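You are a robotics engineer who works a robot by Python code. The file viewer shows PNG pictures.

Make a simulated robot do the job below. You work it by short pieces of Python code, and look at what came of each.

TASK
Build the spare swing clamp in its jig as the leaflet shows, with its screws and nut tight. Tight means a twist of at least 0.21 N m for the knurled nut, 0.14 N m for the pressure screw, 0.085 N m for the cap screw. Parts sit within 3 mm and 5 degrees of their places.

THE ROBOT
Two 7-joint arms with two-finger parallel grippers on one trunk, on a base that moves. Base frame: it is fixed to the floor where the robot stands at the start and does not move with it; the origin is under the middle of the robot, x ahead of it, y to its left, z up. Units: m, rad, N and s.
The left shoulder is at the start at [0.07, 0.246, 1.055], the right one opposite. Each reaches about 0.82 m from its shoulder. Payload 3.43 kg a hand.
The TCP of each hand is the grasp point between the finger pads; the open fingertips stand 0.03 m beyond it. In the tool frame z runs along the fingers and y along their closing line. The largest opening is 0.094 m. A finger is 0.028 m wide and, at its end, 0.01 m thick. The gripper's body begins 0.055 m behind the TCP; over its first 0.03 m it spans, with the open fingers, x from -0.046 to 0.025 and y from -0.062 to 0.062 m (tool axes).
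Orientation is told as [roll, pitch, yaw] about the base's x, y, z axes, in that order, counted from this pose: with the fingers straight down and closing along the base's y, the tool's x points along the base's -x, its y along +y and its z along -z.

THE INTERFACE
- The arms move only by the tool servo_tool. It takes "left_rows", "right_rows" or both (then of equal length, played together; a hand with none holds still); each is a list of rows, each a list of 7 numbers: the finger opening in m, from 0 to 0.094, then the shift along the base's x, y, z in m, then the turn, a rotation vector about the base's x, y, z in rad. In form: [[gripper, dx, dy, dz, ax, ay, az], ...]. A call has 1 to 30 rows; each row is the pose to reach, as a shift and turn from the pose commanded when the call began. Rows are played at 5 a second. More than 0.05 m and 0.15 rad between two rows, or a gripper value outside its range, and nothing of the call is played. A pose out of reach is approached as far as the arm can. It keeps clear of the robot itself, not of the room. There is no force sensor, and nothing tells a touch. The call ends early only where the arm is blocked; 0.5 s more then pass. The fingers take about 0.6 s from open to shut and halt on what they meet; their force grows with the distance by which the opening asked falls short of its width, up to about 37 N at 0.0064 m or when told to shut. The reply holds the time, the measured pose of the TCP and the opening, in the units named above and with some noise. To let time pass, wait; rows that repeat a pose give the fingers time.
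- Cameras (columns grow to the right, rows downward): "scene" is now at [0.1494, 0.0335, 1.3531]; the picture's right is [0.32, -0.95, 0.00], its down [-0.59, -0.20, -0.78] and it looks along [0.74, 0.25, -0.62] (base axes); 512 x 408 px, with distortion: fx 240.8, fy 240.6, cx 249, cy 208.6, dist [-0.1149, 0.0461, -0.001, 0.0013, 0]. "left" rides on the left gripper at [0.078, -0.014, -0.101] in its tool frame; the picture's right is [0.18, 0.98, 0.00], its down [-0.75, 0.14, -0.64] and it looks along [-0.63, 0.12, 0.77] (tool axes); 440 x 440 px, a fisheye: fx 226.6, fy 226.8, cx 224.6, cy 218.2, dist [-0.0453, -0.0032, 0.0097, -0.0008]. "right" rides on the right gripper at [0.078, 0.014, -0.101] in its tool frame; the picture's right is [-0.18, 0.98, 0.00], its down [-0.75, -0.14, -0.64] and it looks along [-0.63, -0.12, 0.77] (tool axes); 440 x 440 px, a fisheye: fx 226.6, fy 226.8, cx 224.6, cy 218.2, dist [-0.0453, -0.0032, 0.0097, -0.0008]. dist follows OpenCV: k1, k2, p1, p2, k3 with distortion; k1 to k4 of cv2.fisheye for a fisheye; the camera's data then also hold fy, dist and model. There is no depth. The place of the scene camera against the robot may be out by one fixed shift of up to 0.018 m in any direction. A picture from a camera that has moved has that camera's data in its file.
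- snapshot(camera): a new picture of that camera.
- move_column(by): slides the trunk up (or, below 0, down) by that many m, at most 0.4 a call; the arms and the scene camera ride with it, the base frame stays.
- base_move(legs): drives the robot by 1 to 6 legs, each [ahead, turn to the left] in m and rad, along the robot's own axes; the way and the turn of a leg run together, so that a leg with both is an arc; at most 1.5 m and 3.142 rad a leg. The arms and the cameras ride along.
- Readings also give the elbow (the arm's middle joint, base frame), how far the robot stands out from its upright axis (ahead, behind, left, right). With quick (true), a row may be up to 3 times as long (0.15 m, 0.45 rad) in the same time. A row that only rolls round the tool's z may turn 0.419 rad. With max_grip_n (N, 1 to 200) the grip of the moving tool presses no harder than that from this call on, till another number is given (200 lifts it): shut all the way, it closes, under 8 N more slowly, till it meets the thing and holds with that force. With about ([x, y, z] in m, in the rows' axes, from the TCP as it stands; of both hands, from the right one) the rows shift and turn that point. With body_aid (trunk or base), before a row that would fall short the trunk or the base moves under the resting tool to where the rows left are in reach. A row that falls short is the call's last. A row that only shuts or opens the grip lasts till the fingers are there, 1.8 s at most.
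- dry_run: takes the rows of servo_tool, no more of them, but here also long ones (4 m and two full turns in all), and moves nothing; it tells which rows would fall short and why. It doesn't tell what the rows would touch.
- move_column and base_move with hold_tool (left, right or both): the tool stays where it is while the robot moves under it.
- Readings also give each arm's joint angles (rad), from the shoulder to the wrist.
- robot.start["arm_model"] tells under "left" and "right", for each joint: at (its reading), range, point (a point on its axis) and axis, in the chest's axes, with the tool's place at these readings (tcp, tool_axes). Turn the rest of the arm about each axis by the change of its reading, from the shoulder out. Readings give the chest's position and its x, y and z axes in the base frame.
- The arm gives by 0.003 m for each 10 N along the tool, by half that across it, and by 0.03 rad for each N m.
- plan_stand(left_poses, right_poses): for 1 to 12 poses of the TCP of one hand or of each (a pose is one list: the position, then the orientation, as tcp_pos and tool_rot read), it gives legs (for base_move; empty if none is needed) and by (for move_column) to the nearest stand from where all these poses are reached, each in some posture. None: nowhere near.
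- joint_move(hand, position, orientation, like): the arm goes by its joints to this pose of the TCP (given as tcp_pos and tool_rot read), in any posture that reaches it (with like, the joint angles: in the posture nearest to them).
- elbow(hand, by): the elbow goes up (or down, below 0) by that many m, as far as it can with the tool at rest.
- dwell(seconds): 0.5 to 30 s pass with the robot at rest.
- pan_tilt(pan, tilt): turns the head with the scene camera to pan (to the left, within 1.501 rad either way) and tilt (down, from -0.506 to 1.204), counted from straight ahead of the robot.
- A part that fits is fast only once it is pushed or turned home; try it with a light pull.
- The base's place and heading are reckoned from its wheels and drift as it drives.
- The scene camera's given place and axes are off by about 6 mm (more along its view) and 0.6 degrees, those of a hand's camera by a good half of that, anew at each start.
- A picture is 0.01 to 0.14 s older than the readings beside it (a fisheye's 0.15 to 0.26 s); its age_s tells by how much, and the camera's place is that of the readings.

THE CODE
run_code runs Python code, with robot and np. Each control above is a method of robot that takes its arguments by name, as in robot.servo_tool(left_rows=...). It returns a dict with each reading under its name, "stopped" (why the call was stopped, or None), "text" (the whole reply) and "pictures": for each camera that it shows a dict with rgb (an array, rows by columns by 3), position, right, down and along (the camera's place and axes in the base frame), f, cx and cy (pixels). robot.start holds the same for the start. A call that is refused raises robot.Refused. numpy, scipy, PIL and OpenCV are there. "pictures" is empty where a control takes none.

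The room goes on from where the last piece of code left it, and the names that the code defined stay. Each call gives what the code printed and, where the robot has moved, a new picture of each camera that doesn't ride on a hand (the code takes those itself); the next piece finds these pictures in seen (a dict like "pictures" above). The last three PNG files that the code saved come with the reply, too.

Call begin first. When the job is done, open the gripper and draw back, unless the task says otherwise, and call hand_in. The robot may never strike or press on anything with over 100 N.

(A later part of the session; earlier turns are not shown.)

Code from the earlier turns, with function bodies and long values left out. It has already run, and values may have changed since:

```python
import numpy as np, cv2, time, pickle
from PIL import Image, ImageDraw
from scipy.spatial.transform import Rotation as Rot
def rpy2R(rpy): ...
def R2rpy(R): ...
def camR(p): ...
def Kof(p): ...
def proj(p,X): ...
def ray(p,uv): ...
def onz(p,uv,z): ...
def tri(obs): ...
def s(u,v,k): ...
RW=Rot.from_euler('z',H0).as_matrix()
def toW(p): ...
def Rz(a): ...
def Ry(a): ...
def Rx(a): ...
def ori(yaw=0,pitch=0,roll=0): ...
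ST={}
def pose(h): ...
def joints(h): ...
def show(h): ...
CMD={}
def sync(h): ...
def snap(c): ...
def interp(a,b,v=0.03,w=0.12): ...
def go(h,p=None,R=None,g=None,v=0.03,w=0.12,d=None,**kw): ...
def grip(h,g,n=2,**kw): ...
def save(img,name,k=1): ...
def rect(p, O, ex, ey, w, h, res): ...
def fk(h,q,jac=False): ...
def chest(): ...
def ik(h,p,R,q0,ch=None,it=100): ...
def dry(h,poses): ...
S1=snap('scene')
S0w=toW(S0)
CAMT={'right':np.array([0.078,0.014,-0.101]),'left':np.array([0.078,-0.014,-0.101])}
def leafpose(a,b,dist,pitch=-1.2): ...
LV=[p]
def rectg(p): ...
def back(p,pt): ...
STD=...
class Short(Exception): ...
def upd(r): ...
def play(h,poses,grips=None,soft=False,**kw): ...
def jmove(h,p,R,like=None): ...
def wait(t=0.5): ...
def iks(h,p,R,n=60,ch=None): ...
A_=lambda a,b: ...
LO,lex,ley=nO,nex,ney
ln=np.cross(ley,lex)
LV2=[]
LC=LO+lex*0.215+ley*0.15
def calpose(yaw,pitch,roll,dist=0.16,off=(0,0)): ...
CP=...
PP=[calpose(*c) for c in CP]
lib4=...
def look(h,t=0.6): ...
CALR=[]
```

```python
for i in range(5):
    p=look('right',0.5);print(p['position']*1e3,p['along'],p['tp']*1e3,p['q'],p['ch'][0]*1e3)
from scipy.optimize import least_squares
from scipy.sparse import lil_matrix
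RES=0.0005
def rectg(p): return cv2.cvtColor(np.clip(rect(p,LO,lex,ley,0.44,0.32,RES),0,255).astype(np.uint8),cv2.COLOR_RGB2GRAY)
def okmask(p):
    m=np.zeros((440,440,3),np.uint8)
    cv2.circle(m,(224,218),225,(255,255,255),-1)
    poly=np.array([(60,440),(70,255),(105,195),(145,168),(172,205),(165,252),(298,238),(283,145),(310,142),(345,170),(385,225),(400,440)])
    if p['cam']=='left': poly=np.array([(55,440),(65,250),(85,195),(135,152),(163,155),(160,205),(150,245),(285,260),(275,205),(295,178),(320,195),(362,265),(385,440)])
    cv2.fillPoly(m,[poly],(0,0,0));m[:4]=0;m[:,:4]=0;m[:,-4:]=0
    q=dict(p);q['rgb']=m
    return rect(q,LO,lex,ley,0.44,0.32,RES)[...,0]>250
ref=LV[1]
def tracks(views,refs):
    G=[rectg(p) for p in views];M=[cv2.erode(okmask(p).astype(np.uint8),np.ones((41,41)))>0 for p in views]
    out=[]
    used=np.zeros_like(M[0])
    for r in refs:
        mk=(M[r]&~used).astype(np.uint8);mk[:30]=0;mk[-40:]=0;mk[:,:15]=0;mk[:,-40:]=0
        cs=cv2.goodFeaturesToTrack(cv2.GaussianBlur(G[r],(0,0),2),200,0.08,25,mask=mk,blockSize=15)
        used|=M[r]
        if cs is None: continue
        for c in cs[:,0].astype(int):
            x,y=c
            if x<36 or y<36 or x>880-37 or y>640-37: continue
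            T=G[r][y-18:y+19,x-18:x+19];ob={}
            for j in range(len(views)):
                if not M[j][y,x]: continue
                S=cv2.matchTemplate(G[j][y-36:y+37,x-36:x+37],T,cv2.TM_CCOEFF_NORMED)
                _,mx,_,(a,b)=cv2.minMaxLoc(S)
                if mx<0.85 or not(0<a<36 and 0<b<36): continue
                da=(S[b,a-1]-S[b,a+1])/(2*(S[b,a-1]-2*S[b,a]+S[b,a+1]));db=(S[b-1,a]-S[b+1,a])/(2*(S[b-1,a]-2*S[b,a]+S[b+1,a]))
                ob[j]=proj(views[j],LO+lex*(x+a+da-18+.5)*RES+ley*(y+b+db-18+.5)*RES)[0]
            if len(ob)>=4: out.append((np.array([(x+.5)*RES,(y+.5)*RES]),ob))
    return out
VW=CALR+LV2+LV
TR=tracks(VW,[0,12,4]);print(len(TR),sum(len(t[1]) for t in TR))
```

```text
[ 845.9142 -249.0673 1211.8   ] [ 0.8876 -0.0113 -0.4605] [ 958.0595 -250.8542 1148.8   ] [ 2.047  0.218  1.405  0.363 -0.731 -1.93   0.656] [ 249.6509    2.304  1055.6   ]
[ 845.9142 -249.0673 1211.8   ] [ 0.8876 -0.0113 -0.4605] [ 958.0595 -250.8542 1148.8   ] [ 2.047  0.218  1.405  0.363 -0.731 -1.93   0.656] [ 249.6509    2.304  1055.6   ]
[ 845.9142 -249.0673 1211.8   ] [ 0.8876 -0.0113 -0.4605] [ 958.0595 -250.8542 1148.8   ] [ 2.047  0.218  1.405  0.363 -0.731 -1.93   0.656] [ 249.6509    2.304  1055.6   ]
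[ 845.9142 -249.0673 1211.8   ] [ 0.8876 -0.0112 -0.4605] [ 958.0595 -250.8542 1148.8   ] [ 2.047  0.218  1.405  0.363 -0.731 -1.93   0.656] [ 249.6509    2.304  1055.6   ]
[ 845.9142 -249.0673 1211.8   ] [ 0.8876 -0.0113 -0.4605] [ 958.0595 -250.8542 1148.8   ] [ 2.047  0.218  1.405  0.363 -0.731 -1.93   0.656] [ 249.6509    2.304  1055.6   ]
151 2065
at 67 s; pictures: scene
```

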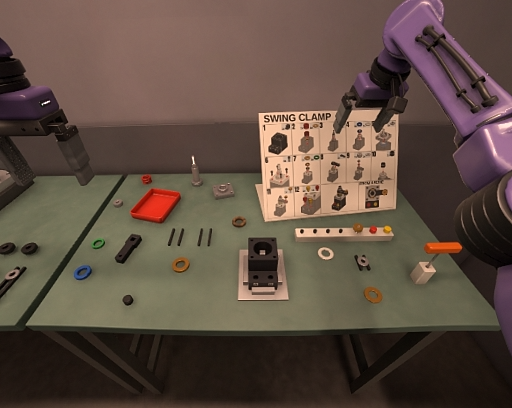

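```python
def setcam(p,pos,R):
    q=dict(p);q['position']=pos;q['right'],q['down'],q['along']=R[:,0],R[:,1],R[:,2];return q
def freeBA(VW,TR,fixpts=None):
    nv=len(VW);nt=len(TR)
    idx=[np.array([k for k,t in enumerate(TR) if j in t[1]]) for j in range(nv)]
    uv=[np.array([TR[k][1][j] for k in idx[j]]) for j in range(nv)]
    ab0=np.array([t[0] for t in TR])
    def cams(x): return [setcam(VW[j],VW[j]['position']+x[6*j:6*j+3],Rot.from_rotvec(x[6*j+3:6*j+6]).as_matrix()@camR(VW[j])) for j in range(nv)]
    def f(x):
        ab=ab0+x[6*nv:].reshape(-1,2);X=LO+ab[:,:1]*lex+ab[:,1:]*ley
        C=cams(x)
        return np.concatenate([(proj(C[j],X[idx[j]])-uv[j]).ravel() for j in range(nv)]+[x[6*nv:]*20])
    n=sum(2*len(i) for i in idx)+2*nt;Sp=lil_matrix((n,6*nv+2*nt),dtype=int);r=0
    for j in range(nv):
        for k in idx[j]:
            Sp[r:r+2,6*j:6*j+6]=1;Sp[r:r+2,6*nv+2*k:6*nv+2*k+2]=1;r+=2
    for k in range(2*nt): Sp[r+k,6*nv+k]=1
    so=least_squares(f,np.zeros(6*nv+2*nt),jac_sparsity=Sp,loss='soft_l1',f_scale=0.3,x_scale='jac',max_nfev=60,tr_options={'atol':1e-10,'btol':1e-10})
    print('rms',np.sqrt(np.mean(so.fun[:r]**2)),'med',np.median(abs(so.fun[:r])))
    return cams(so.x)
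t0=time.time();CB=freeBA(VW,TR);print(time.time()-t0)
def handeye(CB,src):
    # CB: vision poses (similarity gauge); src: list of (p,R)
    M0=Rot.from_matrix([s_[1].T@camR(c) for s_,c in zip(src,CB)]).mean().as_matrix()
    def f(x):
        Rg=Rot.from_rotvec(x[3:6]).as_matrix();Rm=M0@Rot.from_rotvec(x[10:13]).as_matrix();o=[]
        for c,(p,R) in zip(CB,src):
            pc=LC+(1+x[6])*Rg@(c['position']-LC)+x[:3];Rc=Rg@camR(c)
            o.append(np.r_[(pc-(p+R@x[7:10]))*1e3,Rot.from_matrix(Rc@(R@Rm).T).as_rotvec()*300])
        return np.concatenate(o)
    so=least_squares(f,np.zeros(13));r=so.fun.reshape(-1,6);x=so.x
    cov=np.linalg.inv(so.jac.T@so.jac)*np.mean(so.fun**2)
    print('t',x[7:10]*1e3,'+-',np.sqrt(np.diag(cov))[7:10]*1e3,'rot',Rot.from_matrix(M0@Rot.from_rotvec(x[10:13]).as_matrix()).as_rotvec(),'scale',x[6],'rms mm',r[:,:3].std(0),'mrad',r[:,3:].std(0)/.3)
    return x[7:10],M0@Rot.from_rotvec(x[10:13]).as_matrix(),r,x
n=17
print('given cam');HE=handeye(CB[:n],[(p['position'],camR(p)) for p in VW[:n]]);print(HE[2])
print('tcp');_=handeye(CB[:n],[(p['tp'],p['tR']) for p in VW[:n]])
print('cmd');_=handeye(CB[:13],[p['cmd'] for p in VW[:13]])
print('fk');_=handeye(CB[:13],[(p['ch'][1]@fk('right',p['q'])[0]+p['ch'][0],p['ch'][1]@fk('right',p['q'])[1]) for p in VW[:13]])
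```

```text
rms 0.07254324136686832 med 0.039741149020301236
1.250121831893921
given cam
t [ 0.4627  1.3567 -1.9181] +- [0.1897 0.4949 0.6858] rot [-0.0029  0.0066  0.0043] scale 0.007592082064736407 rms mm [0.6422 0.7111 0.8206] mrad [0.953  1.52   1.1041]
[[-0.2174 -1.5536  0.4626  0.0696  0.8129 -0.1328]
 [ 0.582   0.7105  0.7588 -0.151  -0.2585 -0.0199]
 [ 0.0747 -0.076   0.2717  0.4567 -0.2936  0.7139]
 [ 0.5435 -1.4968 -0.3219  0.3227 -0.0256  0.1757]
 [-0.7593  0.2875 -0.5078 -0.0701 -0.1848 -0.2579]
 [-0.0961 -0.1396  0.3294 -0.1525  0.5267  0.486 ]
 [ 0.4533 -0.3412  0.7888  0.2583 -0.3291  0.1096]
 [-1.4364  0.6059 -0.7866 -0.3467 -0.6935  0.1453]
 [-0.7149  1.0057  0.312   0.4029  0.0872 -0.1782]
 [ 0.3492 -0.3537 -1.0248 -0.3228 -0.8617  0.4003]
 [ 1.025   0.5626 -2.1015  0.2408 -0.4758 -0.1654]
 [ 0.1287  0.7684  0.7144 -0.4987  0.4987  0.04  ]
 [ 0.8087 -0.3886 -0.3397 -0.0222  0.3763  0.3154]
 [-0.9838  0.2656  1.6152 -0.2687  0.4047 -0.0478]
 [ 0.1728  0.657   0.1503  0.2082  0.0068  0.1466]
 [-0.2063 -0.3496 -0.1632  0.1784  0.1279 -0.5847]
 [ 0.2763 -0.164  -0.1576  0.3745  0.5254 -0.5528]]
tcp
t [  77.1119   14.8907 -104.3587] +- [0.1817 0.1615 0.6953] rot [-0.5148 -0.6066  1.6757] scale 0.008498823637795827 rms mm [0.5095 0.5145 0.3834] mrad [1.1297 1.5927 2.1469]
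cmd
t [ -0.  -0. 160.] +- [11.5063  2.2105 39.1468] rot [-0.5159 -0.6034  1.6727] scale -1.000000000000001 rms mm [0. 0. 0.] mrad [2.3077 2.3768 1.8963]
fk
t [ 63.3306  11.8612 -55.8569] +- [15.0079  2.9846 50.8195] rot [-0.5158 -0.6066  1.6754] scale -0.17616353590784947 rms mm [0.429  0.5447 0.6308] mrad [1.099  1.6125 1.1412]
at 67 s; pictures: none, as the robot has not moved
```

```python
CP2=[(0,-0.85,0,0.28,(0.12,0)),(0,-0.85,0,0.13,(0.14,-0.02)),(0,-0.85,0,0.13,(-0.14,-0.02)),(0,-0.85,0,0.28,(-0.12,0)),(0,-0.85,0,0.33,(0,0)),(0,-0.85,0,0.11,(0,-0.06))]
PP=[calpose(*c) for c in CP2]
print(dry('right',PP))
for P in PP:
    print(P[0],(P[0]-LO)@ln)
for P in PP:
    go('right',*P,w=0.14);CALR.append(look('right'))
VW=CALR+LV2
TR=tracks(VW,[0,12,4]);CB=freeBA(VW,TR)
n=len(CALR)
print('given cam');HE=handeye(CB,[(p['position'],camR(p)) for p in VW])
print('tcp');HT=handeye(CB,[(p['tp'],p['tR']) for p in VW])
print('cmd');HC=handeye(CB[:n],[p['cmd'] for p in VW[:n]]);print(HC[2])
print('fk');_=handeye(CB[:n],[(p['ch'][1]@fk('right',p['q'])[0]+p['ch'][0],p['ch'][1]@fk('right',p['q'])[1]) for p in VW[:n]])
```

```text
every row is in reach
[ 0.8246 -0.3872  1.1868] 0.27451179825713207
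[ 0.9488 -0.3923  1.1053] 0.12745190633366854
[ 0.9151 -0.1143  1.1033] 0.12745190633366832
[ 0.7957 -0.149   1.1851] 0.27451179825713196
[ 0.7729 -0.2726  1.2189] 0.32353176223161995
[ 0.9667 -0.2489  1.1257] 0.10784392074387332
rms 0.06972030756867197 med 0.03798146523135415
given cam
t [ 0.3793  1.2216 -1.5909] +- [0.1806 0.4833 0.6009] rot [-0.0031  0.008   0.0023] scale 0.0063080180504764055 rms mm [0.6896 0.6931 0.8433] mrad [0.9206 1.49   1.1264]
tcp
t [  76.8927   14.8812 -103.9505] +- [0.1581 0.157  0.6555] rot [-0.5147 -0.6068  1.6759] scale 0.006408278189215468 rms mm [0.4991 0.5699 0.5262] mrad [1.1465 1.5826 2.0128]
cmd
t [  77.2254   15.0332 -103.0835] +- [0.1963 0.1855 0.7906] rot [-0.5149 -0.6045  1.6738] scale 0.006669537518774038 rms mm [0.3782 0.5445 0.5484] mrad [2.0797 2.1357 1.9474]
[[-0.7967 -0.7166 -1.4017 -0.9542 -1.005   0.7215]
 [-0.1159  0.0043 -0.0361  1.0166  0.6683 -0.0281]
 [ 0.6036 -1.2282 -0.573   0.7788  0.0035  1.1393]
 [ 0.5456 -0.0796  0.2343 -0.4654  0.7224  0.0517]
 [-0.0985  0.4036 -0.1256 -0.828  -0.4703 -0.4106]
 [-0.301  -0.0558 -0.3492  1.0838 -0.2681 -0.3703]
 [ 0.1463  0.1448  0.2553 -0.4048 -0.7273 -0.2236]
 [ 0.06    0.4009  0.2525  0.6776 -0.2169 -0.3098]
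 [ 0.5962 -0.3844  0.6941  1.072   1.1477  0.7904]
 [-0.6463 -0.647  -0.5768 -0.1002 -1.1028  1.2043]
 [ 0.0504  0.5569 -0.921  -0.5606 -1.0381 -0.484 ]
 [ 0.2043  0.1173  0.6786  0.3035  1.0078  0.103 ]
 [-0.2028 -0.2057 -0.0119  0.1394 -0.1811  0.1831]
 [ 0.4176 -0.0016 -0.0176 -0.2984 -0.0683 -0.6277]
 [ 0.1209  1.252   0.7625 -0.287   0.0491 -0.8044]
 [-0.3647  0.7572  0.1002 -0.4192  0.3114 -0.5544]
 [ 0.129   0.1984  0.4524 -0.2541  0.3573 -0.3329]
 [-0.0624 -0.3292  0.3589 -0.0201  0.0228 -0.2754]
 [-0.2854 -0.1873  0.2241 -0.3858  0.2728 -0.5988]]
fk
t [  77.0804   14.7325 -102.8406] +- [0.1771 0.167  0.7117] rot [-0.5158 -0.6065  1.6757] scale 0.004734557372272988 rms mm [0.4776 0.64   0.6491] mrad [1.1343 1.5059 1.2623]
at 82 s; pictures: scene
```

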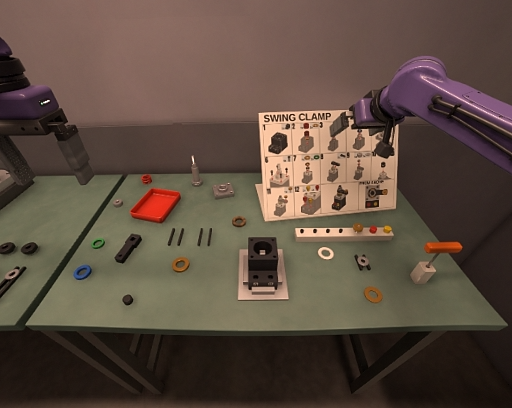

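```python
lib5=r'''
NOMT={'right':np.array([0.0775,0.014,-0.101]),'left':np.array([0.0775,-0.014,-0.101])}
def nomR(h):
    sg=1 if h=='right' else -1
    M=np.array([[-0.1841*sg,0.9829,0],[-0.7526,-0.1413*sg,-0.6432],[-0.632,-0.1184*sg,0.766]]).T
    u,s_,vt=np.linalg.svd(M);return u@vt
def fused(p,free=True):
    h=p['cam'];c,Rc=p['ch'];fp,fR=fk(h,p['q']);fp=Rc@fp+c;fR=Rc@fR
    gR=p['gR']@nomR(h).T
    w=np.array([0.15,0.25,0.3,0.3]) if free else np.array([0,0.25,0.35,0.4])
    R=Rot.from_matrix([p['cmd'][1],p['tR'],fR,gR]).mean(weights=w).as_matrix()
    gp=p['gp']-gR@NOMT[h]
    w=np.array([0.4,0.3,0.15,0.15]) if free else np.array([0,0.5,0.25,0.25])
    return w@np.array([p['cmd'][0],p['tp'],fp,gp]),R
HAND={}
def fix(p,free=True):
    if 'gp' not in p: p['gp']=p['position'];p['gR']=camR(p)
    tp,tR=fused(p,free);p['fp'],p['fR']=tp,tR
    if p['cam'] in HAND:
        t,M=HAND[p['cam']];R=tR@M
        p['position']=tp+tR@t;p['right'],p['down'],p['along']=R[:,0],R[:,1],R[:,2]
    return p
def look(h,t=0.5,free=True):
    wait(t);p=snap(h);p['q']=joints(h);p['ch']=chest();p['cmd']=CMD[h];return fix(p,free)
'''
exec(lib5)
for p in VW: 
    if 'cmd' in p: fix(p)
HF=handeye(CB[:n],[(p['fp'],p['fR']) for p in VW[:n]])
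HAND['right']=(HF[0],HF[1])
go('right',[0.72,-0.3,1.15],ori(0,-0.2));show('right')
LC0=LC.copy()
def calposeL(yaw,pitch,roll,dist=0.16,off=(0,0)):
    R=ori(-0.25+yaw,pitch)@Rz(roll)
    return LC+lex*(off[0]-0.1)+ley*off[1]-R[:,2]*dist,R
CPL=[(0,-0.8,0,0.2),(0,-0.85,0.8,0.16),(0,-0.9,1.6,0.2),(0,-0.9,2.2,0.16),(0.25,-0.9,0.8,0.25),(0.3,-0.9,0,0.14),(0.2,-0.9,-0.8,0.2),(0,-0.9,-1.6,0.16),(0,-0.9,-2.5,0.22),(-0.3,-0.9,-1.6,0.18),(-0.3,-0.85,-0.6,0.16),(-0.3,-0.85,0.3,0.25),(0,-0.55,0,0.24),(0,-0.85,0,0.33),(0,-0.95,0,0.17,(0.07,0)),(0.1,-0.9,0,0.16,(-0.1,0))]
PL=[calposeL(*c) for c in CPL]
for P in PL: print(P[0],(P[0]-LO)@ln)
print(dry('left',PL[:8]))
```

```text
t [  77.1555   14.8907 -103.0779] +- [0.1192 0.1125 0.4798] rot [-0.5156 -0.6064  1.6753] scale 0.005821693285847251 rms mm [0.2589 0.3941 0.3965] mrad [0.669  1.3472 1.0875]
right [ 0.721  -0.2992  1.1508] rpy [ 0.004 -0.199 -0.002] open 0.0939 q [ 2.559  0.997  1.155  1.679 -0.332 -2.241  1.449] t 84.4 stopped None
[ 0.868  -0.1082  1.1398] 0.18560264807710936
[ 0.8905 -0.1139  1.106 ] 0.14994088707727113
[ 0.8552 -0.1049  1.1247] 0.1887811019535825
[ 0.8855 -0.1127  1.0999] 0.151024881562866
[ 0.8112 -0.1437  1.1558] 0.24610264898534798
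[ 0.8975 -0.1492  1.0874] 0.13825231972532168
[ 0.8505 -0.1358  1.1247] 0.19592389511172054
[ 0.8855 -0.1127  1.0999] 0.151024881562866
[ 0.84   -0.101   1.1372] 0.20765921214894079
[ 0.8868 -0.07    1.1123] 0.15186391976149252
[ 0.9045 -0.0808  1.106 ] 0.13456214953956144
[ 0.8469 -0.0455  1.1654] 0.21025335865556474
[ 0.8854 -0.1126  1.205 ] 0.20358973494100008
[ 0.7668 -0.0823  1.2182] 0.3092530795968717
[ 0.8814 -0.179   1.0998] 0.16121460452784103
[ 0.871  -0.0257  1.0992] 0.15440542040014416
left hand would fall short: row 1, 2, 3, 4, 5, 6, 7, 8 (row 1: the arm would meet the robot's body; short by 0.412 m and 0.75 rad; another posture of the arm reaches the last pose; with body_aid the robot looks for a place from which the rows are in reach)
at 84 s; pictures: scene
```

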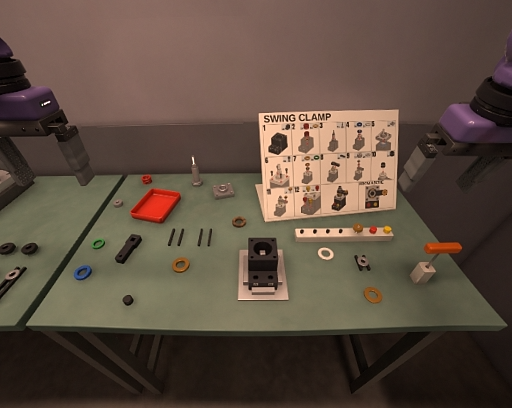

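```python
tp,tR=np.array([0.74,0.25,1.15]),ori(-0.1,-0.4)
sol=[x for x in iks('left',tp,tR,80) if x[1][5]<0 and x[1][0]>1]
for m,q,el in sol[:6]: print(round(m,2),q,el)
jmove('left',tp,tR,like=sol[0][1]);show('left')
print(dry('left',PL[:8]))
```

```text
0.49 [ 1.9554  0.9646  1.9091  1.784  -0.5902 -2.3707  1.6326] [0.4901 0.4706 1.1347]
0.35 [ 1.8302  0.9322  2.0654  1.784  -0.5542 -2.5076  1.7381] [0.503  0.4656 1.1183]
0.26 [ 2.7062  0.9064  0.9863  1.7837 -0.5551 -1.7971  1.1998] [0.4179 0.4612 1.2276]
0.26 [ 2.7073  0.906   0.9848  1.7837 -0.5547 -1.7962  1.1991] [0.4178 0.4611 1.2278]
0.02 [ 1.6471  0.851   2.3043  1.784  -0.3853 -2.8423  2.0216] [0.5249 0.4519 1.0906]
0.02 [ 1.6471  0.851   2.3043  1.784  -0.3853 -2.8423  2.0216] [0.5249 0.4519 1.0906]
left [0.7397 0.2499 1.1499] rpy [-0.004 -0.401 -0.102] open 0.094 q [ 2.054  0.981  1.787  1.782 -0.606 -2.278  1.56 ] t 88.1 stopped None
every row is in reach
at 88 s; pictures: scene
```

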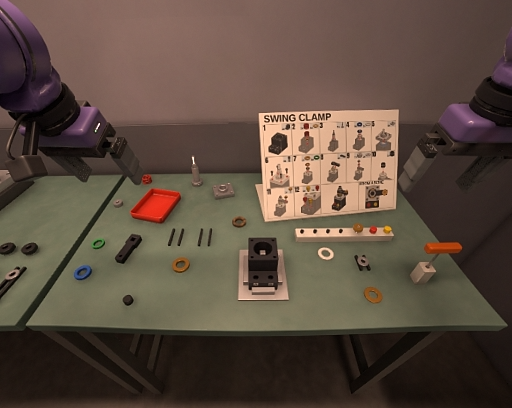

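```python
go('right',[0.66,-0.42,1.17],ori(0,-0.2))
CALL=[]
for P in PL:
    t=dry('left',[P])
    if 'every row' not in t: print(t);continue
    go('left',*P,w=0.14);CALL.append(look('left'))
print(len(CALL))
VW2=CALR+CALL
TR=tracks(VW2,[0,12,4]);CB2=freeBA(VW2,TR);n=len(CALR)
HF=handeye(CB2[:n],[(p['fp'],p['fR']) for p in VW2[:n]]);print(HF[3])
HL=handeye(CB2[n:],[(p['fp'],p['fR']) for p in VW2[n:]]);print(HL[3])
go('left',[0.74,0.25,1.15],ori(-0.1,-0.4))
```

```text
left hand would fall short: row 1 (row 1: joint 3, 7 at its end (1 is at the shoulder); short by 0.044 m and 0.646 rad; another posture of the arm reaches the last pose; with body_aid the robot looks for a place from which the rows are in reach)
left hand would fall short: row 1 (row 1: the arm is stretched; short by 0.019 m and 0.14 rad; the last pose is in reach with the trunk moved by 0.1 m; with body_aid the robot looks for a place from which the rows are in reach)
14
rms 0.08117261766651246 med 0.046414704733010126
t [  77.2146   14.9148 -103.1663] +- [0.116  0.1094 0.4667] rot [-0.5156 -0.6065  1.6755] scale 0.006115945459670163 rms mm [0.2484 0.3835 0.3703] mrad [0.6584 1.3315 1.0986]
[ 0.     -0.0002  0.0004  0.0111  0.0019  0.012   0.0061  0.0772  0.0149 -0.1032  0.      0.0071  0.0058]
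t [  82.2567  -13.8939 -102.0154] +- [0.1851 0.1628 0.8149] rot [-0.5785 -0.4781  1.3239] scale 0.0022966047600558913 rms mm [0.2654 0.4063 0.4541] mrad [0.7565 1.3428 1.2505]
[ 0.0002  0.0004 -0.0002  0.0115  0.0034  0.0126  0.0023  0.0823 -0.0139 -0.102   0.002   0.0079  0.0063]
at 127 s; pictures: scene
```

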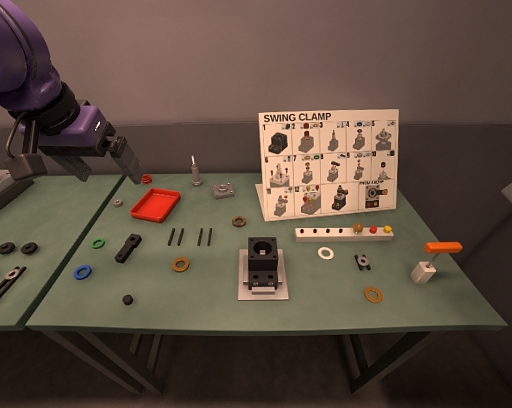

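```python
def f(x):
    Rg=Rot.from_rotvec(x[3:6]).as_matrix();o=[]
    for c,p in zip(CB2,VW2):
        k=7 if p['cam']=='right' else 13
        Rm=Rot.from_rotvec(x[k+3:k+6]).as_matrix()
        pc=LC+(1+x[6])*Rg@(c['position']-LC)+x[:3];Rc=Rg@camR(c)
        o.append(np.r_[(pc-(p['fp']+p['fR']@x[k:k+3]))*1e3,Rot.from_matrix(Rc@(p['fR']@Rm).T).as_rotvec()*300])
    return np.concatenate(o)
so=least_squares(f,np.r_[np.zeros(7),HF[0],Rot.from_matrix(HF[1]).as_rotvec(),HL[0],Rot.from_matrix(HL[1]).as_rotvec()]);x=so.x;print(x,so.fun.reshape(-1,6).std(0))
HAND['right']=(x[7:10],Rot.from_rotvec(x[10:13]).as_matrix());HAND['left']=(x[13:16],Rot.from_rotvec(x[16:19]).as_matrix())
pickle.dump(HAND,open('hand.pk','wb'))
def top(p,x0,x1,y0,y1,z,res=0.0004,grid=0.02):
    # top view: up = +x, left = +y
    im=np.clip(rect(p,[x1,y1,z],[0,-1,0],[-1,0,0],y1-y0,x1-x0,res),0,255).astype(np.uint8)
    I=Image.fromarray(im);D=ImageDraw.Draw(I)
    if grid:
        for y in np.arange(np.ceil(y0/grid),y1/grid)*grid:
            u=(y1-y)/res;D.line([(u,0),(u,8)],fill=(255,255,0));D.text((u+2,8),'%.3f'%y,fill=(255,255,0))
        for x in np.arange(np.ceil(x0/grid),x1/grid)*grid:
            v=(x1-x)/res;D.line([(0,v),(8,v)],fill=(255,255,0));D.text((10,v-5),'%.3f'%x,fill=(255,255,0))
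    return np.array(I)
SV={}
for nm,P in [('l1',[0.76,0.32,1.02]),('l2',[0.78,0.16,1.02])]:
    go('left',P,ori(0,0));SV[nm]=look('left')
go('left',[0.74,0.3,1.1])
for nm,P in [('r1',[0.78,-0.24,1.06]),('r2',[0.78,-0.08,1.06])]:
    go('right',P,ori(0,0));SV[nm]=look('right')
save(np.vstack([np.hstack([SV['l1']['rgb'][:280][::-1,::-1],SV['l2']['rgb'][:280][::-1,::-1]]),np.hstack([SV['r2']['rgb'][:280][::-1,::-1],SV['r1']['rgb'][:280][::-1,::-1]])]),'a.png',2)
```

```text
[ 0.0002 -0.0001  0.0001  0.0118  0.0025  0.0116  0.0053  0.0771  0.015  -0.1027 -0.5154 -0.6064  1.6763  0.0825 -0.0139 -0.103  -0.5785 -0.479   1.3247] [0.2596 0.4052 0.4205 0.2236 0.4232 0.358 ]
at 139 s; pictures: scene, a.png
```

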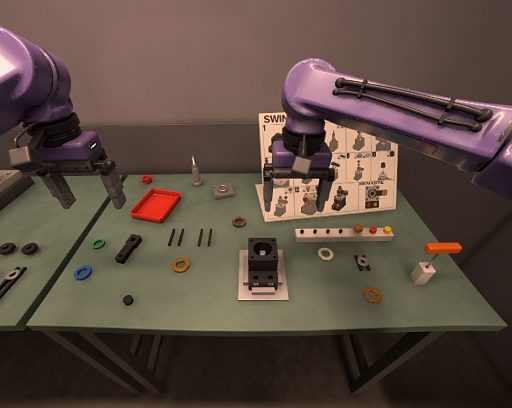

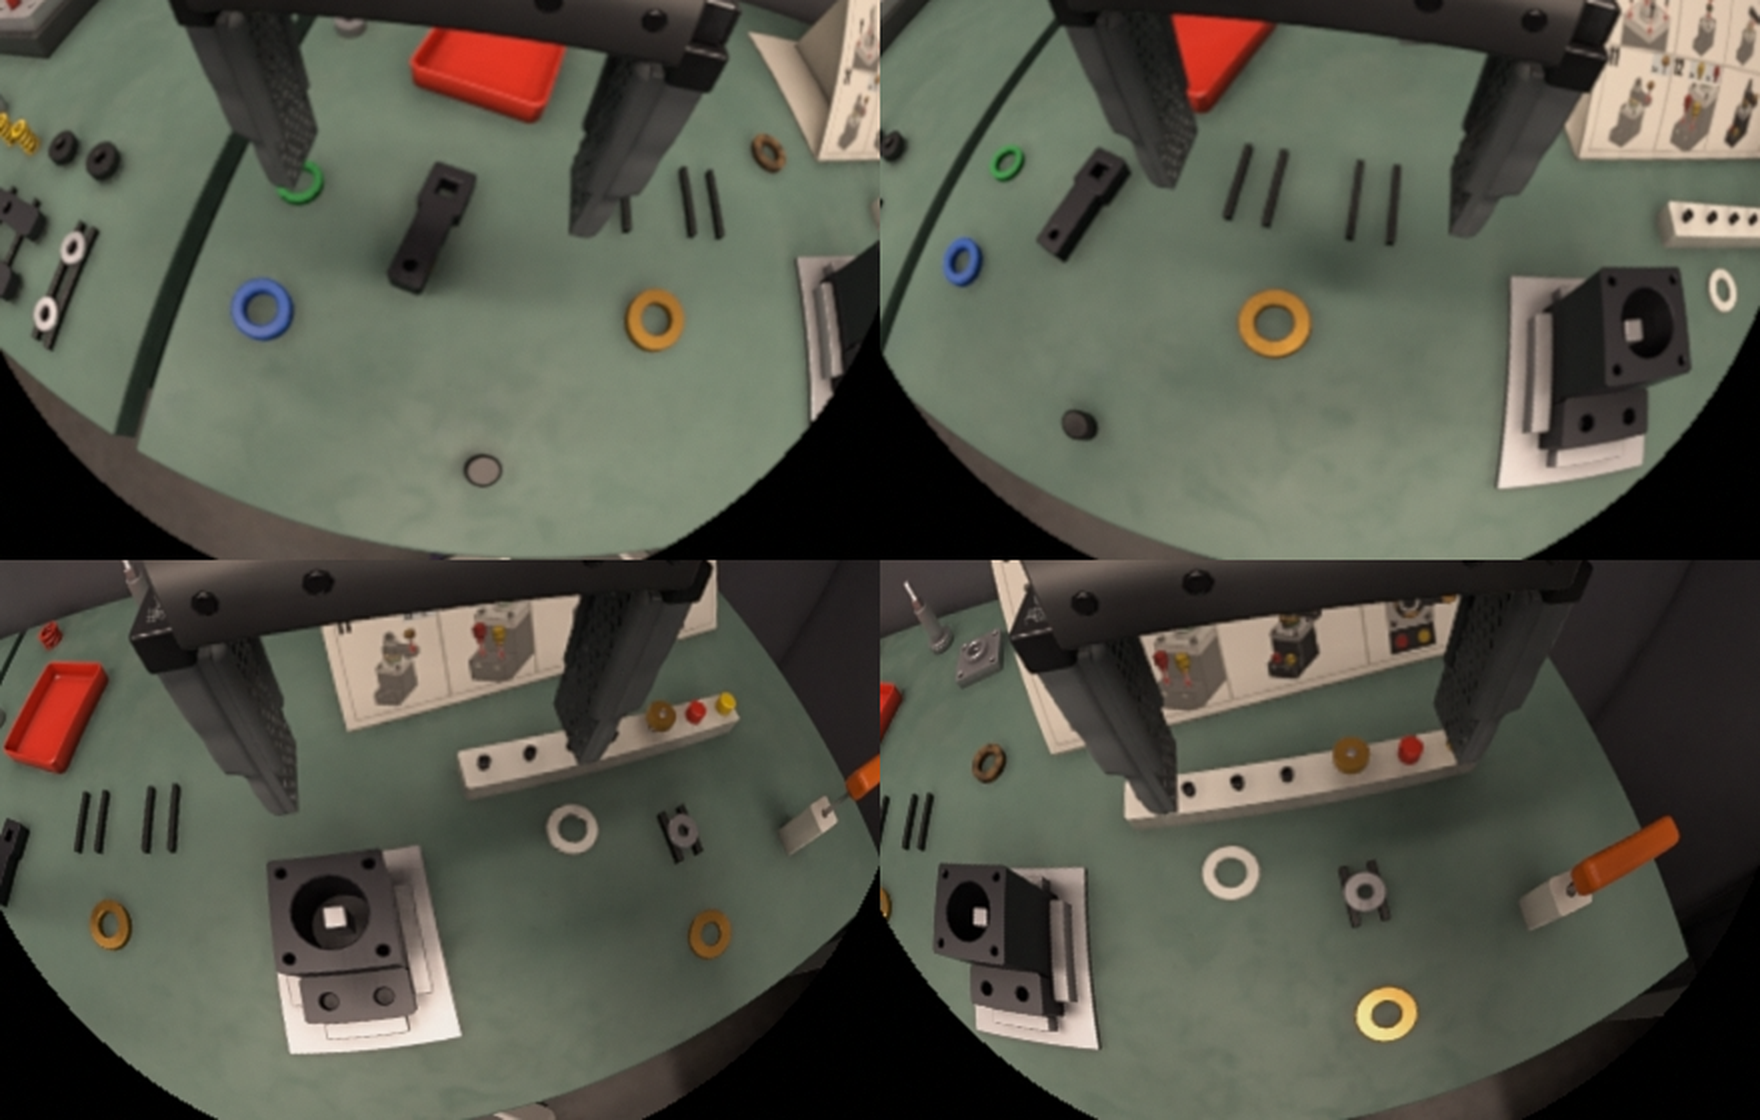

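```python
def s2(u,v,col=0,row=0):  # from flipped 2x mosaic
    return (439-((u-880*col+.5)/2-.5),279-((v-560*row+.5)/2-.5))
print('plateFL',tri([(SV['l2'],s2(1498,488,1,0)),(SV['r2'],s2(290,1053,0,1))]))
print('plateFR',tri([(SV['r1'],s2(1099,1048,1,1)),(SV['r2'],s2(461,1035,0,1))]))
print('plateBR',tri([(SV['r1'],s2(1086,869,1,1)),(SV['r2'],s2(419,847,0,1))]))
print('post',tri([(SV['r1'],s2(980,917,1,1)),(SV['r2'],s2(335,917,0,1)),(SV['l2'],s2(1633,330,1,0))]))
print('holeFR',tri([(SV['r1'],s2(996,953,1,1)),(SV['r2'],s2(383,951,0,1))]))
print('holeBL',tri([(SV['r1'],s2(952,873,1,1)),(SV['r2'],s2(281,873,0,1)),(SV['l2'],s2(1611,282,1,0))]))
print('brassL',tri([(SV['l1'],s2(656,319,0,0)),(SV['l2'],s2(1274,322,1,0)),(SV['r2'],s2(110,924,0,1))]))
print('brassR',tri([(SV['r1'],s2(1387,1013,1,1)),(SV['r2'],s2(711,934,0,1))]))
print('white',tri([(SV['r1'],s2(1231,872,1,1)),(SV['r2'],s2(573,829,0,1))]))
print('washer',tri([(SV['r1'],s2(1365,890,1,1)),(SV['r2'],s2(683,831,0,1))]))
print('bronze',tri([(SV['r1'],s2(989,762,1,1)),(SV['l1'],s2(768,153,0,0))]))
print('blue',tri([(SV['l1'],s2(262,309,0,0)),(SV['l2'],s2(962,262,1,0))]))
print('green',tri([(SV['l1'],s2(300,182,0,0)),(SV['l2'],s2(1007,163,1,0))]))
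print('black',tri([(SV['l1'],s2(483,470,0,0)),(SV['l2'],s2(1079,425,1,0))]))
print('scr1',tri([(SV['r1'],s2(1189,788,1,1)),(SV['r2'],s2(484,762,0,1))]))
print('press',tri([(SV['r1'],s2(1351,753,1,1)),(SV['r2'],s2(662,714,0,1))]))
print('red',tri([(SV['r1'],s2(1411,746,1,1)),(SV['r2'],s2(697,709,0,1))]))
```

```text
plateFL (array([0.6676, 0.0334, 0.8637]), [0.2, 0.18])
plateFR (array([ 0.6692, -0.0759,  0.8625]), [0.02, 0.02])
plateBR (array([ 0.8073, -0.0747,  0.8608]), [0.08, 0.08])
post (array([ 0.7525, -0.0204,  0.92  ]), [0.25, 0.41, 0.19])
holeFR (array([ 0.7282, -0.0446,  0.9327]), [0.41, 0.48])
holeBL (array([0.778 , 0.0027, 0.9306]), [0.98, 1.66, 0.98])
brassL (array([0.7581, 0.1775, 0.8639]), [0.47, 0.61, 0.25])
brassR (array([ 0.6773, -0.2675,  0.861 ]), [0.33, 0.28])
white (array([ 0.7956, -0.186 ,  0.8621]), [0.21, 0.19])
washer (array([ 0.7651, -0.2716,  0.8676]), [0.5, 0.43])
bronze (array([0.9109, 0.0397, 0.8635]), [0.41, 0.42])
blue (array([0.7254, 0.4185, 0.8647]), [0.0, 0.0])
green (array([0.82  , 0.4242, 0.8638]), [0.11, 0.09])
black (array([0.6581, 0.2744, 0.8672]), [0.23, 0.21])
scr1 (array([ 0.8965, -0.149 ,  0.8057]), [0.27, 0.27])
press (array([ 0.8549, -0.2804,  0.8975]), [0.11, 0.1])
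red (array([ 0.8561, -0.3261,  0.8895]), [0.14, 0.12])
at 139 s; pictures: none, as the robot has not moved
```

```python
lib6=r'''
from scipy.ndimage import map_coordinates, gaussian_filter1d
from scipy.optimize import least_squares
def circ(c,r,n=40,a0=0,a1=2*np.pi,R=None):
    a=a0+(np.arange(n)+.5)*(a1-a0)/n
    P=np.c_[r*np.cos(a),r*np.sin(a),0*a];T=np.c_[-np.sin(a),np.cos(a),0*a]
    if R is not None: P=P@R.T;T=T@R.T
    return P+np.array(c),T
def seg(a,b,n=10,m=0.1):
    a=np.array(a,float);b=np.array(b,float);t=np.linspace(m,1-m,n)[:,None]
    return a+(b-a)*t,np.tile((b-a)/np.linalg.norm(b-a),(n,1))
def cat(L): return np.vstack([l[0] for l in L]),np.vstack([l[1] for l in L])
def arcs(p,c,r,side,n=24,frac=0.9):
    # half circle on the near (side=1) or far (side=-1) side as seen from camera p
    d=np.array(p['position'])[:2]-np.array(c)[:2];a=np.arctan2(d[1],d[0])+(0 if side>0 else np.pi)
    return circ(c,r,n,a-frac*np.pi/2,a+frac*np.pi/2)
def sil(p,a,b,r,n=8,m=0.1,sides=(1,-1)):
    # silhouette lines of a cylinder
    a=np.array(a,float);b=np.array(b,float);u=(b-a)/np.linalg.norm(b-a);d=np.array(p['position'])-a;d-=u*(d@u);D=np.linalg.norm(d);d/=D;w=np.cross(u,d)
    cs=r/D;sn=np.sqrt(1-cs*cs)
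    return cat([seg(a+r*(cs*d+sg*sn*w),b+r*(cs*d+sg*sn*w),n,m) for sg in sides])
def edges(p,P,T,rng,thr=4):
    u=proj(p,P);t=proj(p,P+T*1e-4)-u;t/=np.linalg.norm(t,axis=1)[:,None]+1e-12;nn=np.c_[-t[:,1],t[:,0]]
    ss=np.arange(-rng-1.5,rng+1.51,0.1);img=p['rgb'].astype(np.float32)
    prof=0
    for o in(-0.7,0,0.7):
        xy=(u+o*t)[:,None,:]+ss[None,:,None]*nn[:,None,:]
        prof=prof+cv2.remap(img,xy[...,0].astype(np.float32),xy[...,1].astype(np.float32),cv2.INTER_CUBIC)/3
    g=np.linalg.norm(gaussian_filter1d(prof,3,axis=1,order=1),axis=2)*10
    lm=np.zeros_like(g);lm[:,1:-1]=g[:,1:-1]*((g[:,1:-1]>=g[:,:-2])&(g[:,1:-1]>g[:,2:]))
    lm[:,abs(ss)>rng]=0
    k=(lm*np.exp(-(ss/(rng*1.0))**2)).argmax(1);gm=lm[np.arange(len(k)),k]
    return u+ss[k][:,None]*nn,nn,(gm>thr)*np.minimum(1,gm/(4*thr))
def efit(model,x0,views,rngs=(4,2.5,1.5,1.2),prior=None,thr=4,quiet=False):
    # model(x,p)->(P,T) ; x in mm / deg-like units; prior: list of sigmas (None = free)
    x=np.array(x0,float);x0=np.array(x0,float)
    pw=np.array([0 if s_ is None else 1/s_ for s_ in (prior or [None]*len(x))])*0.3
    for rng in rngs:
        E=[edges(p,*model(x,p),rng,thr) for p in views]
        def f(x): return np.concatenate([((proj(p,model(x,p)[0])-e[0])*e[1]).sum(1)*e[2] for p,e in zip(views,E)]+[(x-x0)*pw])
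        so=least_squares(f,x,loss='cauchy',f_scale=max(0.25,rng/5));x=so.x
    w=np.concatenate([e[2] for e in E])>0;r=so.fun[:len(w)][w]
    if not quiet: print('fit',np.round(x,2),'med res %.2f'%np.median(abs(r)),'n',w.sum(),'/',len(w))
    return x
def view(p,X,half=0.04,size=400,pts=None,up=None,gain=1.0):
    # virtual pinhole view centred on X
    X=np.array(X,float);o=np.array(p['position']);d=X-o;D=np.linalg.norm(d);d/=D
    if up is None: up=np.array([0.5,0,1.]) if abs(d[2])>0.8 else np.array([0,0,1.])
    if abs(d[2])>0.8 and up is not None and np.linalg.norm(np.cross(d,up))<0.6: up=np.array([1.,0,0])
    ex=np.cross(d,up);ex/=np.linalg.norm(ex);ey=np.cross(d,ex)
    im=rect(p,X-ex*half-ey*half,ex,ey,2*half,2*half,2*half/size)
    im=255*np.clip(im*gain/255,0,1)
    I=Image.fromarray(im.astype(np.uint8));Dr=ImageDraw.Draw(I)
    if pts is not None:
        for col,Q in (pts if isinstance(pts,list) else [((0,255,255),pts)]):
            v=np.atleast_2d(Q)-o;v=v*(D/(v@d))[:,None]-d*D
            for a,b in zip((v@ex+half)/(2*half)*size,(v@ey+half)/(2*half)*size): Dr.rectangle([a-1,b-1,a,b],fill=col)
    return np.array(I)
def sheet(L,name='a.png',nc=4):
    L=list(L)
    while len(L)>nc and len(L)%nc: L.append(np.zeros_like(L[0]))
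    save(np.vstack([np.hstack(L[i:i+nc]) for i in range(0,len(L),nc)]),name)
'''
open('lib6.py','w').write(lib6);exec(lib6)
BV=[]
B0=np.array([0.7525,-0.0204,0.932])
for yaw,off in [(0,0.05),(0,0.0),(1.3,0.0),(2.6,0.0),(-0.9,0.0)]:
    go('right',B0+Rz(yaw)@[off,0,0.055],ori(yaw),w=0.14);BV.append(look('right'))
sheet([view(p,B0-[0.01,0,0.02],0.06,440,gain=1.5) for p in BV],nc=3)
```

```text
at 153 s; pictures: scene, a.png
```

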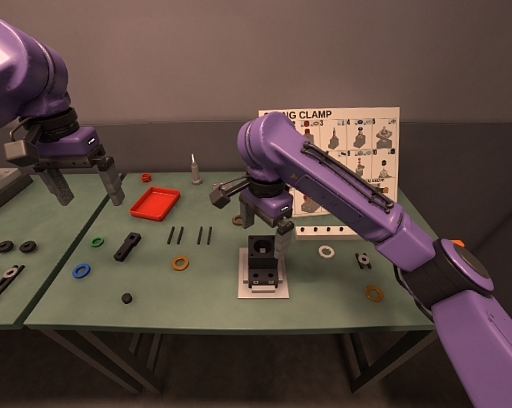

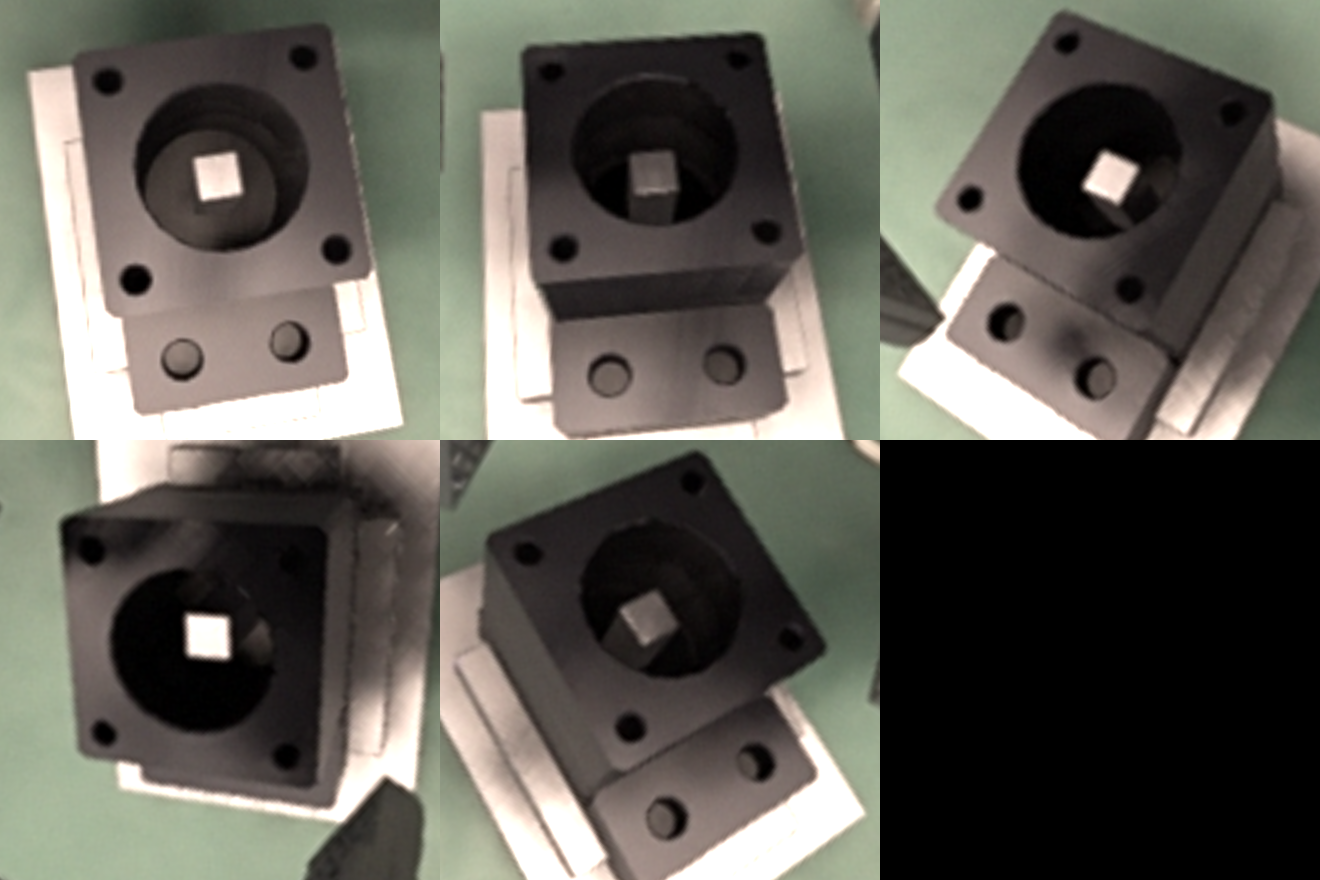

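```python
def sq(c,a,yaw,n=8,m=0.15,b=None):
    b=a if b is None else b
    K=[np.array(c)+Rz(yaw)@[sx*a,sy*b,0] for sx,sy in[(1,1),(-1,1),(-1,-1),(1,-1)]]
    return cat([seg(K[i],K[(i+1)%4],n,m) for i in range(4)])
def mbody(x,p):
    cx,cy,z,yaw,a,rb,h,rh,zp,ap,px,py,pz,pr=np.array(x)/1e3
    c=np.array([cx,cy,z]);R=Rz(yaw)
    return cat([sq(c,a,yaw,12),circ(c,rb,40)]+[circ(c+R@[i*h,j*h,0],rh,12) for i in(1,-1) for j in(1,-1)]+[sq([cx,cy,zp],ap,yaw,4,0.25)]+[circ(np.r_[c[:2],pz]+R@[px,j*py,0],pr,14) for j in(1,-1)])
x0=[752.5,-20.4,932,10,32,20,24,3.2,920,6,-47,16,897,5.5]
print(tri([(BV[0],proj(BV[0],B0-[0.01,0,0.02])[0]),(BV[1],proj(BV[1],B0-[0.01,0,0.02])[0])]))
XB=efit(mbody,x0,BV,rngs=(4,3,2,1.5,1.2),thr=2)
sheet([view(p,B0-[0.01,0,0.02],0.06,440,gain=1.5,pts=mbody(XB,p)[0]) for p in BV[:3]],nc=3)
```

```text
(array([ 0.7425, -0.0204,  0.912 ]), [0.0, 0.0])
fit [752.41 -20.37 935.81   6.86  31.92  20.41  23.99   3.29 921.77   5.81 -47.82  16.26 894.38   5.85] med res 0.31 n 832 / 900
at 153 s; pictures: a.png
```

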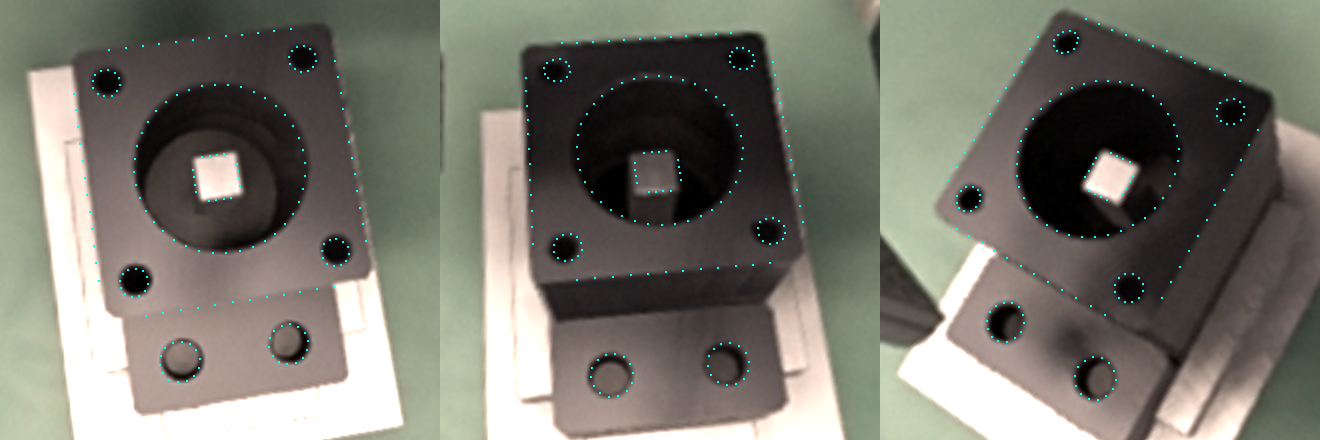

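```python
ZT=0.859
go('right',[0.72,-0.15,1.02],ori(0))
RV={}
def vis(h,nm,P,yaw=0,pitch=0,via=None):
    if via is not None: go(h,[CMD[h][0][0],CMD[h][0][1],max(via,CMD[h][0][2])]);go(h,[P[0],P[1],via],ori(yaw,pitch),w=0.14)
    go(h,P,ori(yaw,pitch),w=0.14);RV[nm]=look(h)
vis('right','br1',[0.715,-0.265,0.935])
vis('right','br2',[0.665,-0.245,0.925])
vis('right','w1',[0.80,-0.225,0.935])
vis('right','w2',[0.76,-0.225,0.925])
vis('right','k1',[0.87,-0.18,0.965])
vis('right','k2',[0.87,-0.31,0.965])
go('right',[0.8,-0.25,1.06])
sheet([view(RV['br1'],[0.6773,-0.2675,0.861],0.03),view(RV['br2'],[0.6773,-0.2675,0.861],0.03),view(RV['w1'],[0.7956,-0.186,0.862],0.03),view(RV['w2'],[0.7956,-0.186,0.862],0.03),view(RV['w1'],[0.7651,-0.2716,0.866],0.03),view(RV['w2'],[0.7651,-0.2716,0.866],0.03),view(RV['k1'],[0.855,-0.17,0.885],0.08),view(RV['k2'],[0.855,-0.32,0.89],0.07)])
```

```text
!! None {'right hand out of reach, approached as far as the arm can': 'row 2 (row 2: joint 6, 7 at its end (1 is at the shoulder); short by 0.018 m and 0.122 rad)'}
right [ 0.7457 -0.0346  0.9914] rpy [ 0.001 -0.001 -0.802] open 0.0939 q [ 1.454  0.281  2.098  1.527 -0.45  -2.838 -3.028] t 153.9 stopped None
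Traceback (most recent call last):
  File "code28", line 2, in <module>
    go('right',[0.72,-0.15,1.02],ori(0))
    ~~^^^^^^^^^^^^^^^^^^^^^^^^^^^^^^^^^^
Short
at 154 s; pictures: scene
```

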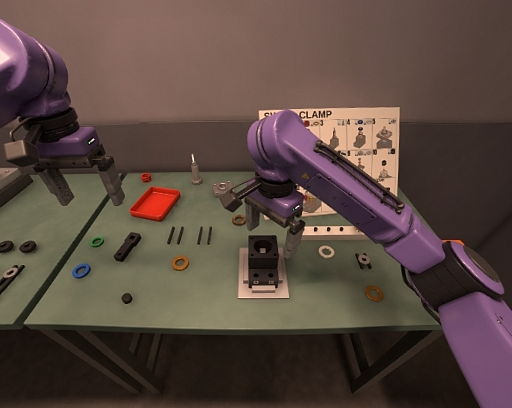

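```python
lib7=r'''
def turn(h,ang,d=(0,0,0),axis=(0,0,1),w=0.14,about=None,**kw):
    p0,Ra=CMD[h];n=int(max(1,np.ceil(abs(ang)/w),np.ceil(np.linalg.norm(d)/0.03)));c=p0 if about is None else np.array(about,float)
    ax=np.array(axis,float)/np.linalg.norm(axis);L=[]
    for t in np.arange(1,n+1)/n:
        Q=Rot.from_rotvec(ax*ang*t).as_matrix();L.append((c+Q@(p0-c)+np.array(d)*t,Q@Ra))
    return play(h,L,**kw)
def elb(h,by):
    r=upd(robot.elbow(hand=h,by=by));print({k:v for k,v in r.items() if k not in STD},RW.T@np.array(ST[h+'_elbow']),joints(h))
'''
exec(lib7)
go('right',d=[0,0,0.03])
turn('right',-5.48,w=0.14);show('right');print(RW.T@np.array(ST['right_elbow']),chest()[0])
```

```text
right [ 0.747  -0.0366  1.0205] rpy [0.001 0.001 0.   ] open 0.0939 q [ 2.557  0.099  0.74   1.48  -0.014 -1.538  1.206] t 164.0 stopped None
[ 0.4983 -0.2556  1.2773] [0.2493 0.0019 1.0469]
at 164 s; pictures: scene
```

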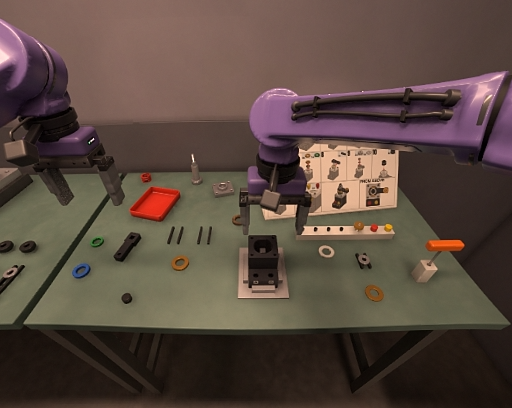

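```python
go('right',[0.72,-0.2,1.02],ori(0))
RV={}
def vis(h,nm,P,yaw=0,pitch=0,via=None):
    if via is not None: go(h,[CMD[h][0][0],CMD[h][0][1],max(via,CMD[h][0][2])]);go(h,[P[0],P[1],via],ori(yaw,pitch),w=0.14)
    go(h,P,ori(yaw,pitch),w=0.14);RV[nm]=look(h)
vis('right','br1',[0.715,-0.265,0.935])
vis('right','br2',[0.665,-0.245,0.925])
vis('right','w1',[0.80,-0.225,0.935])
vis('right','w2',[0.76,-0.225,0.925])
vis('right','k1',[0.86,-0.18,0.965],via=0.965)
vis('right','k2',[0.87,-0.31,0.965])
go('right',[0.8,-0.25,1.06]);show('right');show('left')
sheet([view(RV['br1'],[0.6773,-0.2675,0.861],0.03),view(RV['br2'],[0.6773,-0.2675,0.861],0.03),view(RV['w1'],[0.7956,-0.186,0.862],0.03),view(RV['w2'],[0.7956,-0.186,0.862],0.03),view(RV['w1'],[0.7651,-0.2716,0.866],0.03),view(RV['w2'],[0.7651,-0.2716,0.866],0.03),view(RV['k1'],[0.855,-0.17,0.885],0.08),view(RV['k2'],[0.855,-0.32,0.89],0.07)])
```

```text
right [ 0.8018 -0.2522  1.0593] rpy [0.002 0.001 0.004] open 0.0939 q [ 2.578  0.463  0.555  1.368 -0.098 -1.775  0.932] t 179.8 stopped None
left [0.7413 0.2988 1.1001] rpy [-0.001 -0.001 -0.005] open 0.094 q [ 2.206  0.941  1.422  1.552 -0.194 -2.519  1.648] t 179.8 stopped None
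at 180 s; pictures: scene, a.png
```

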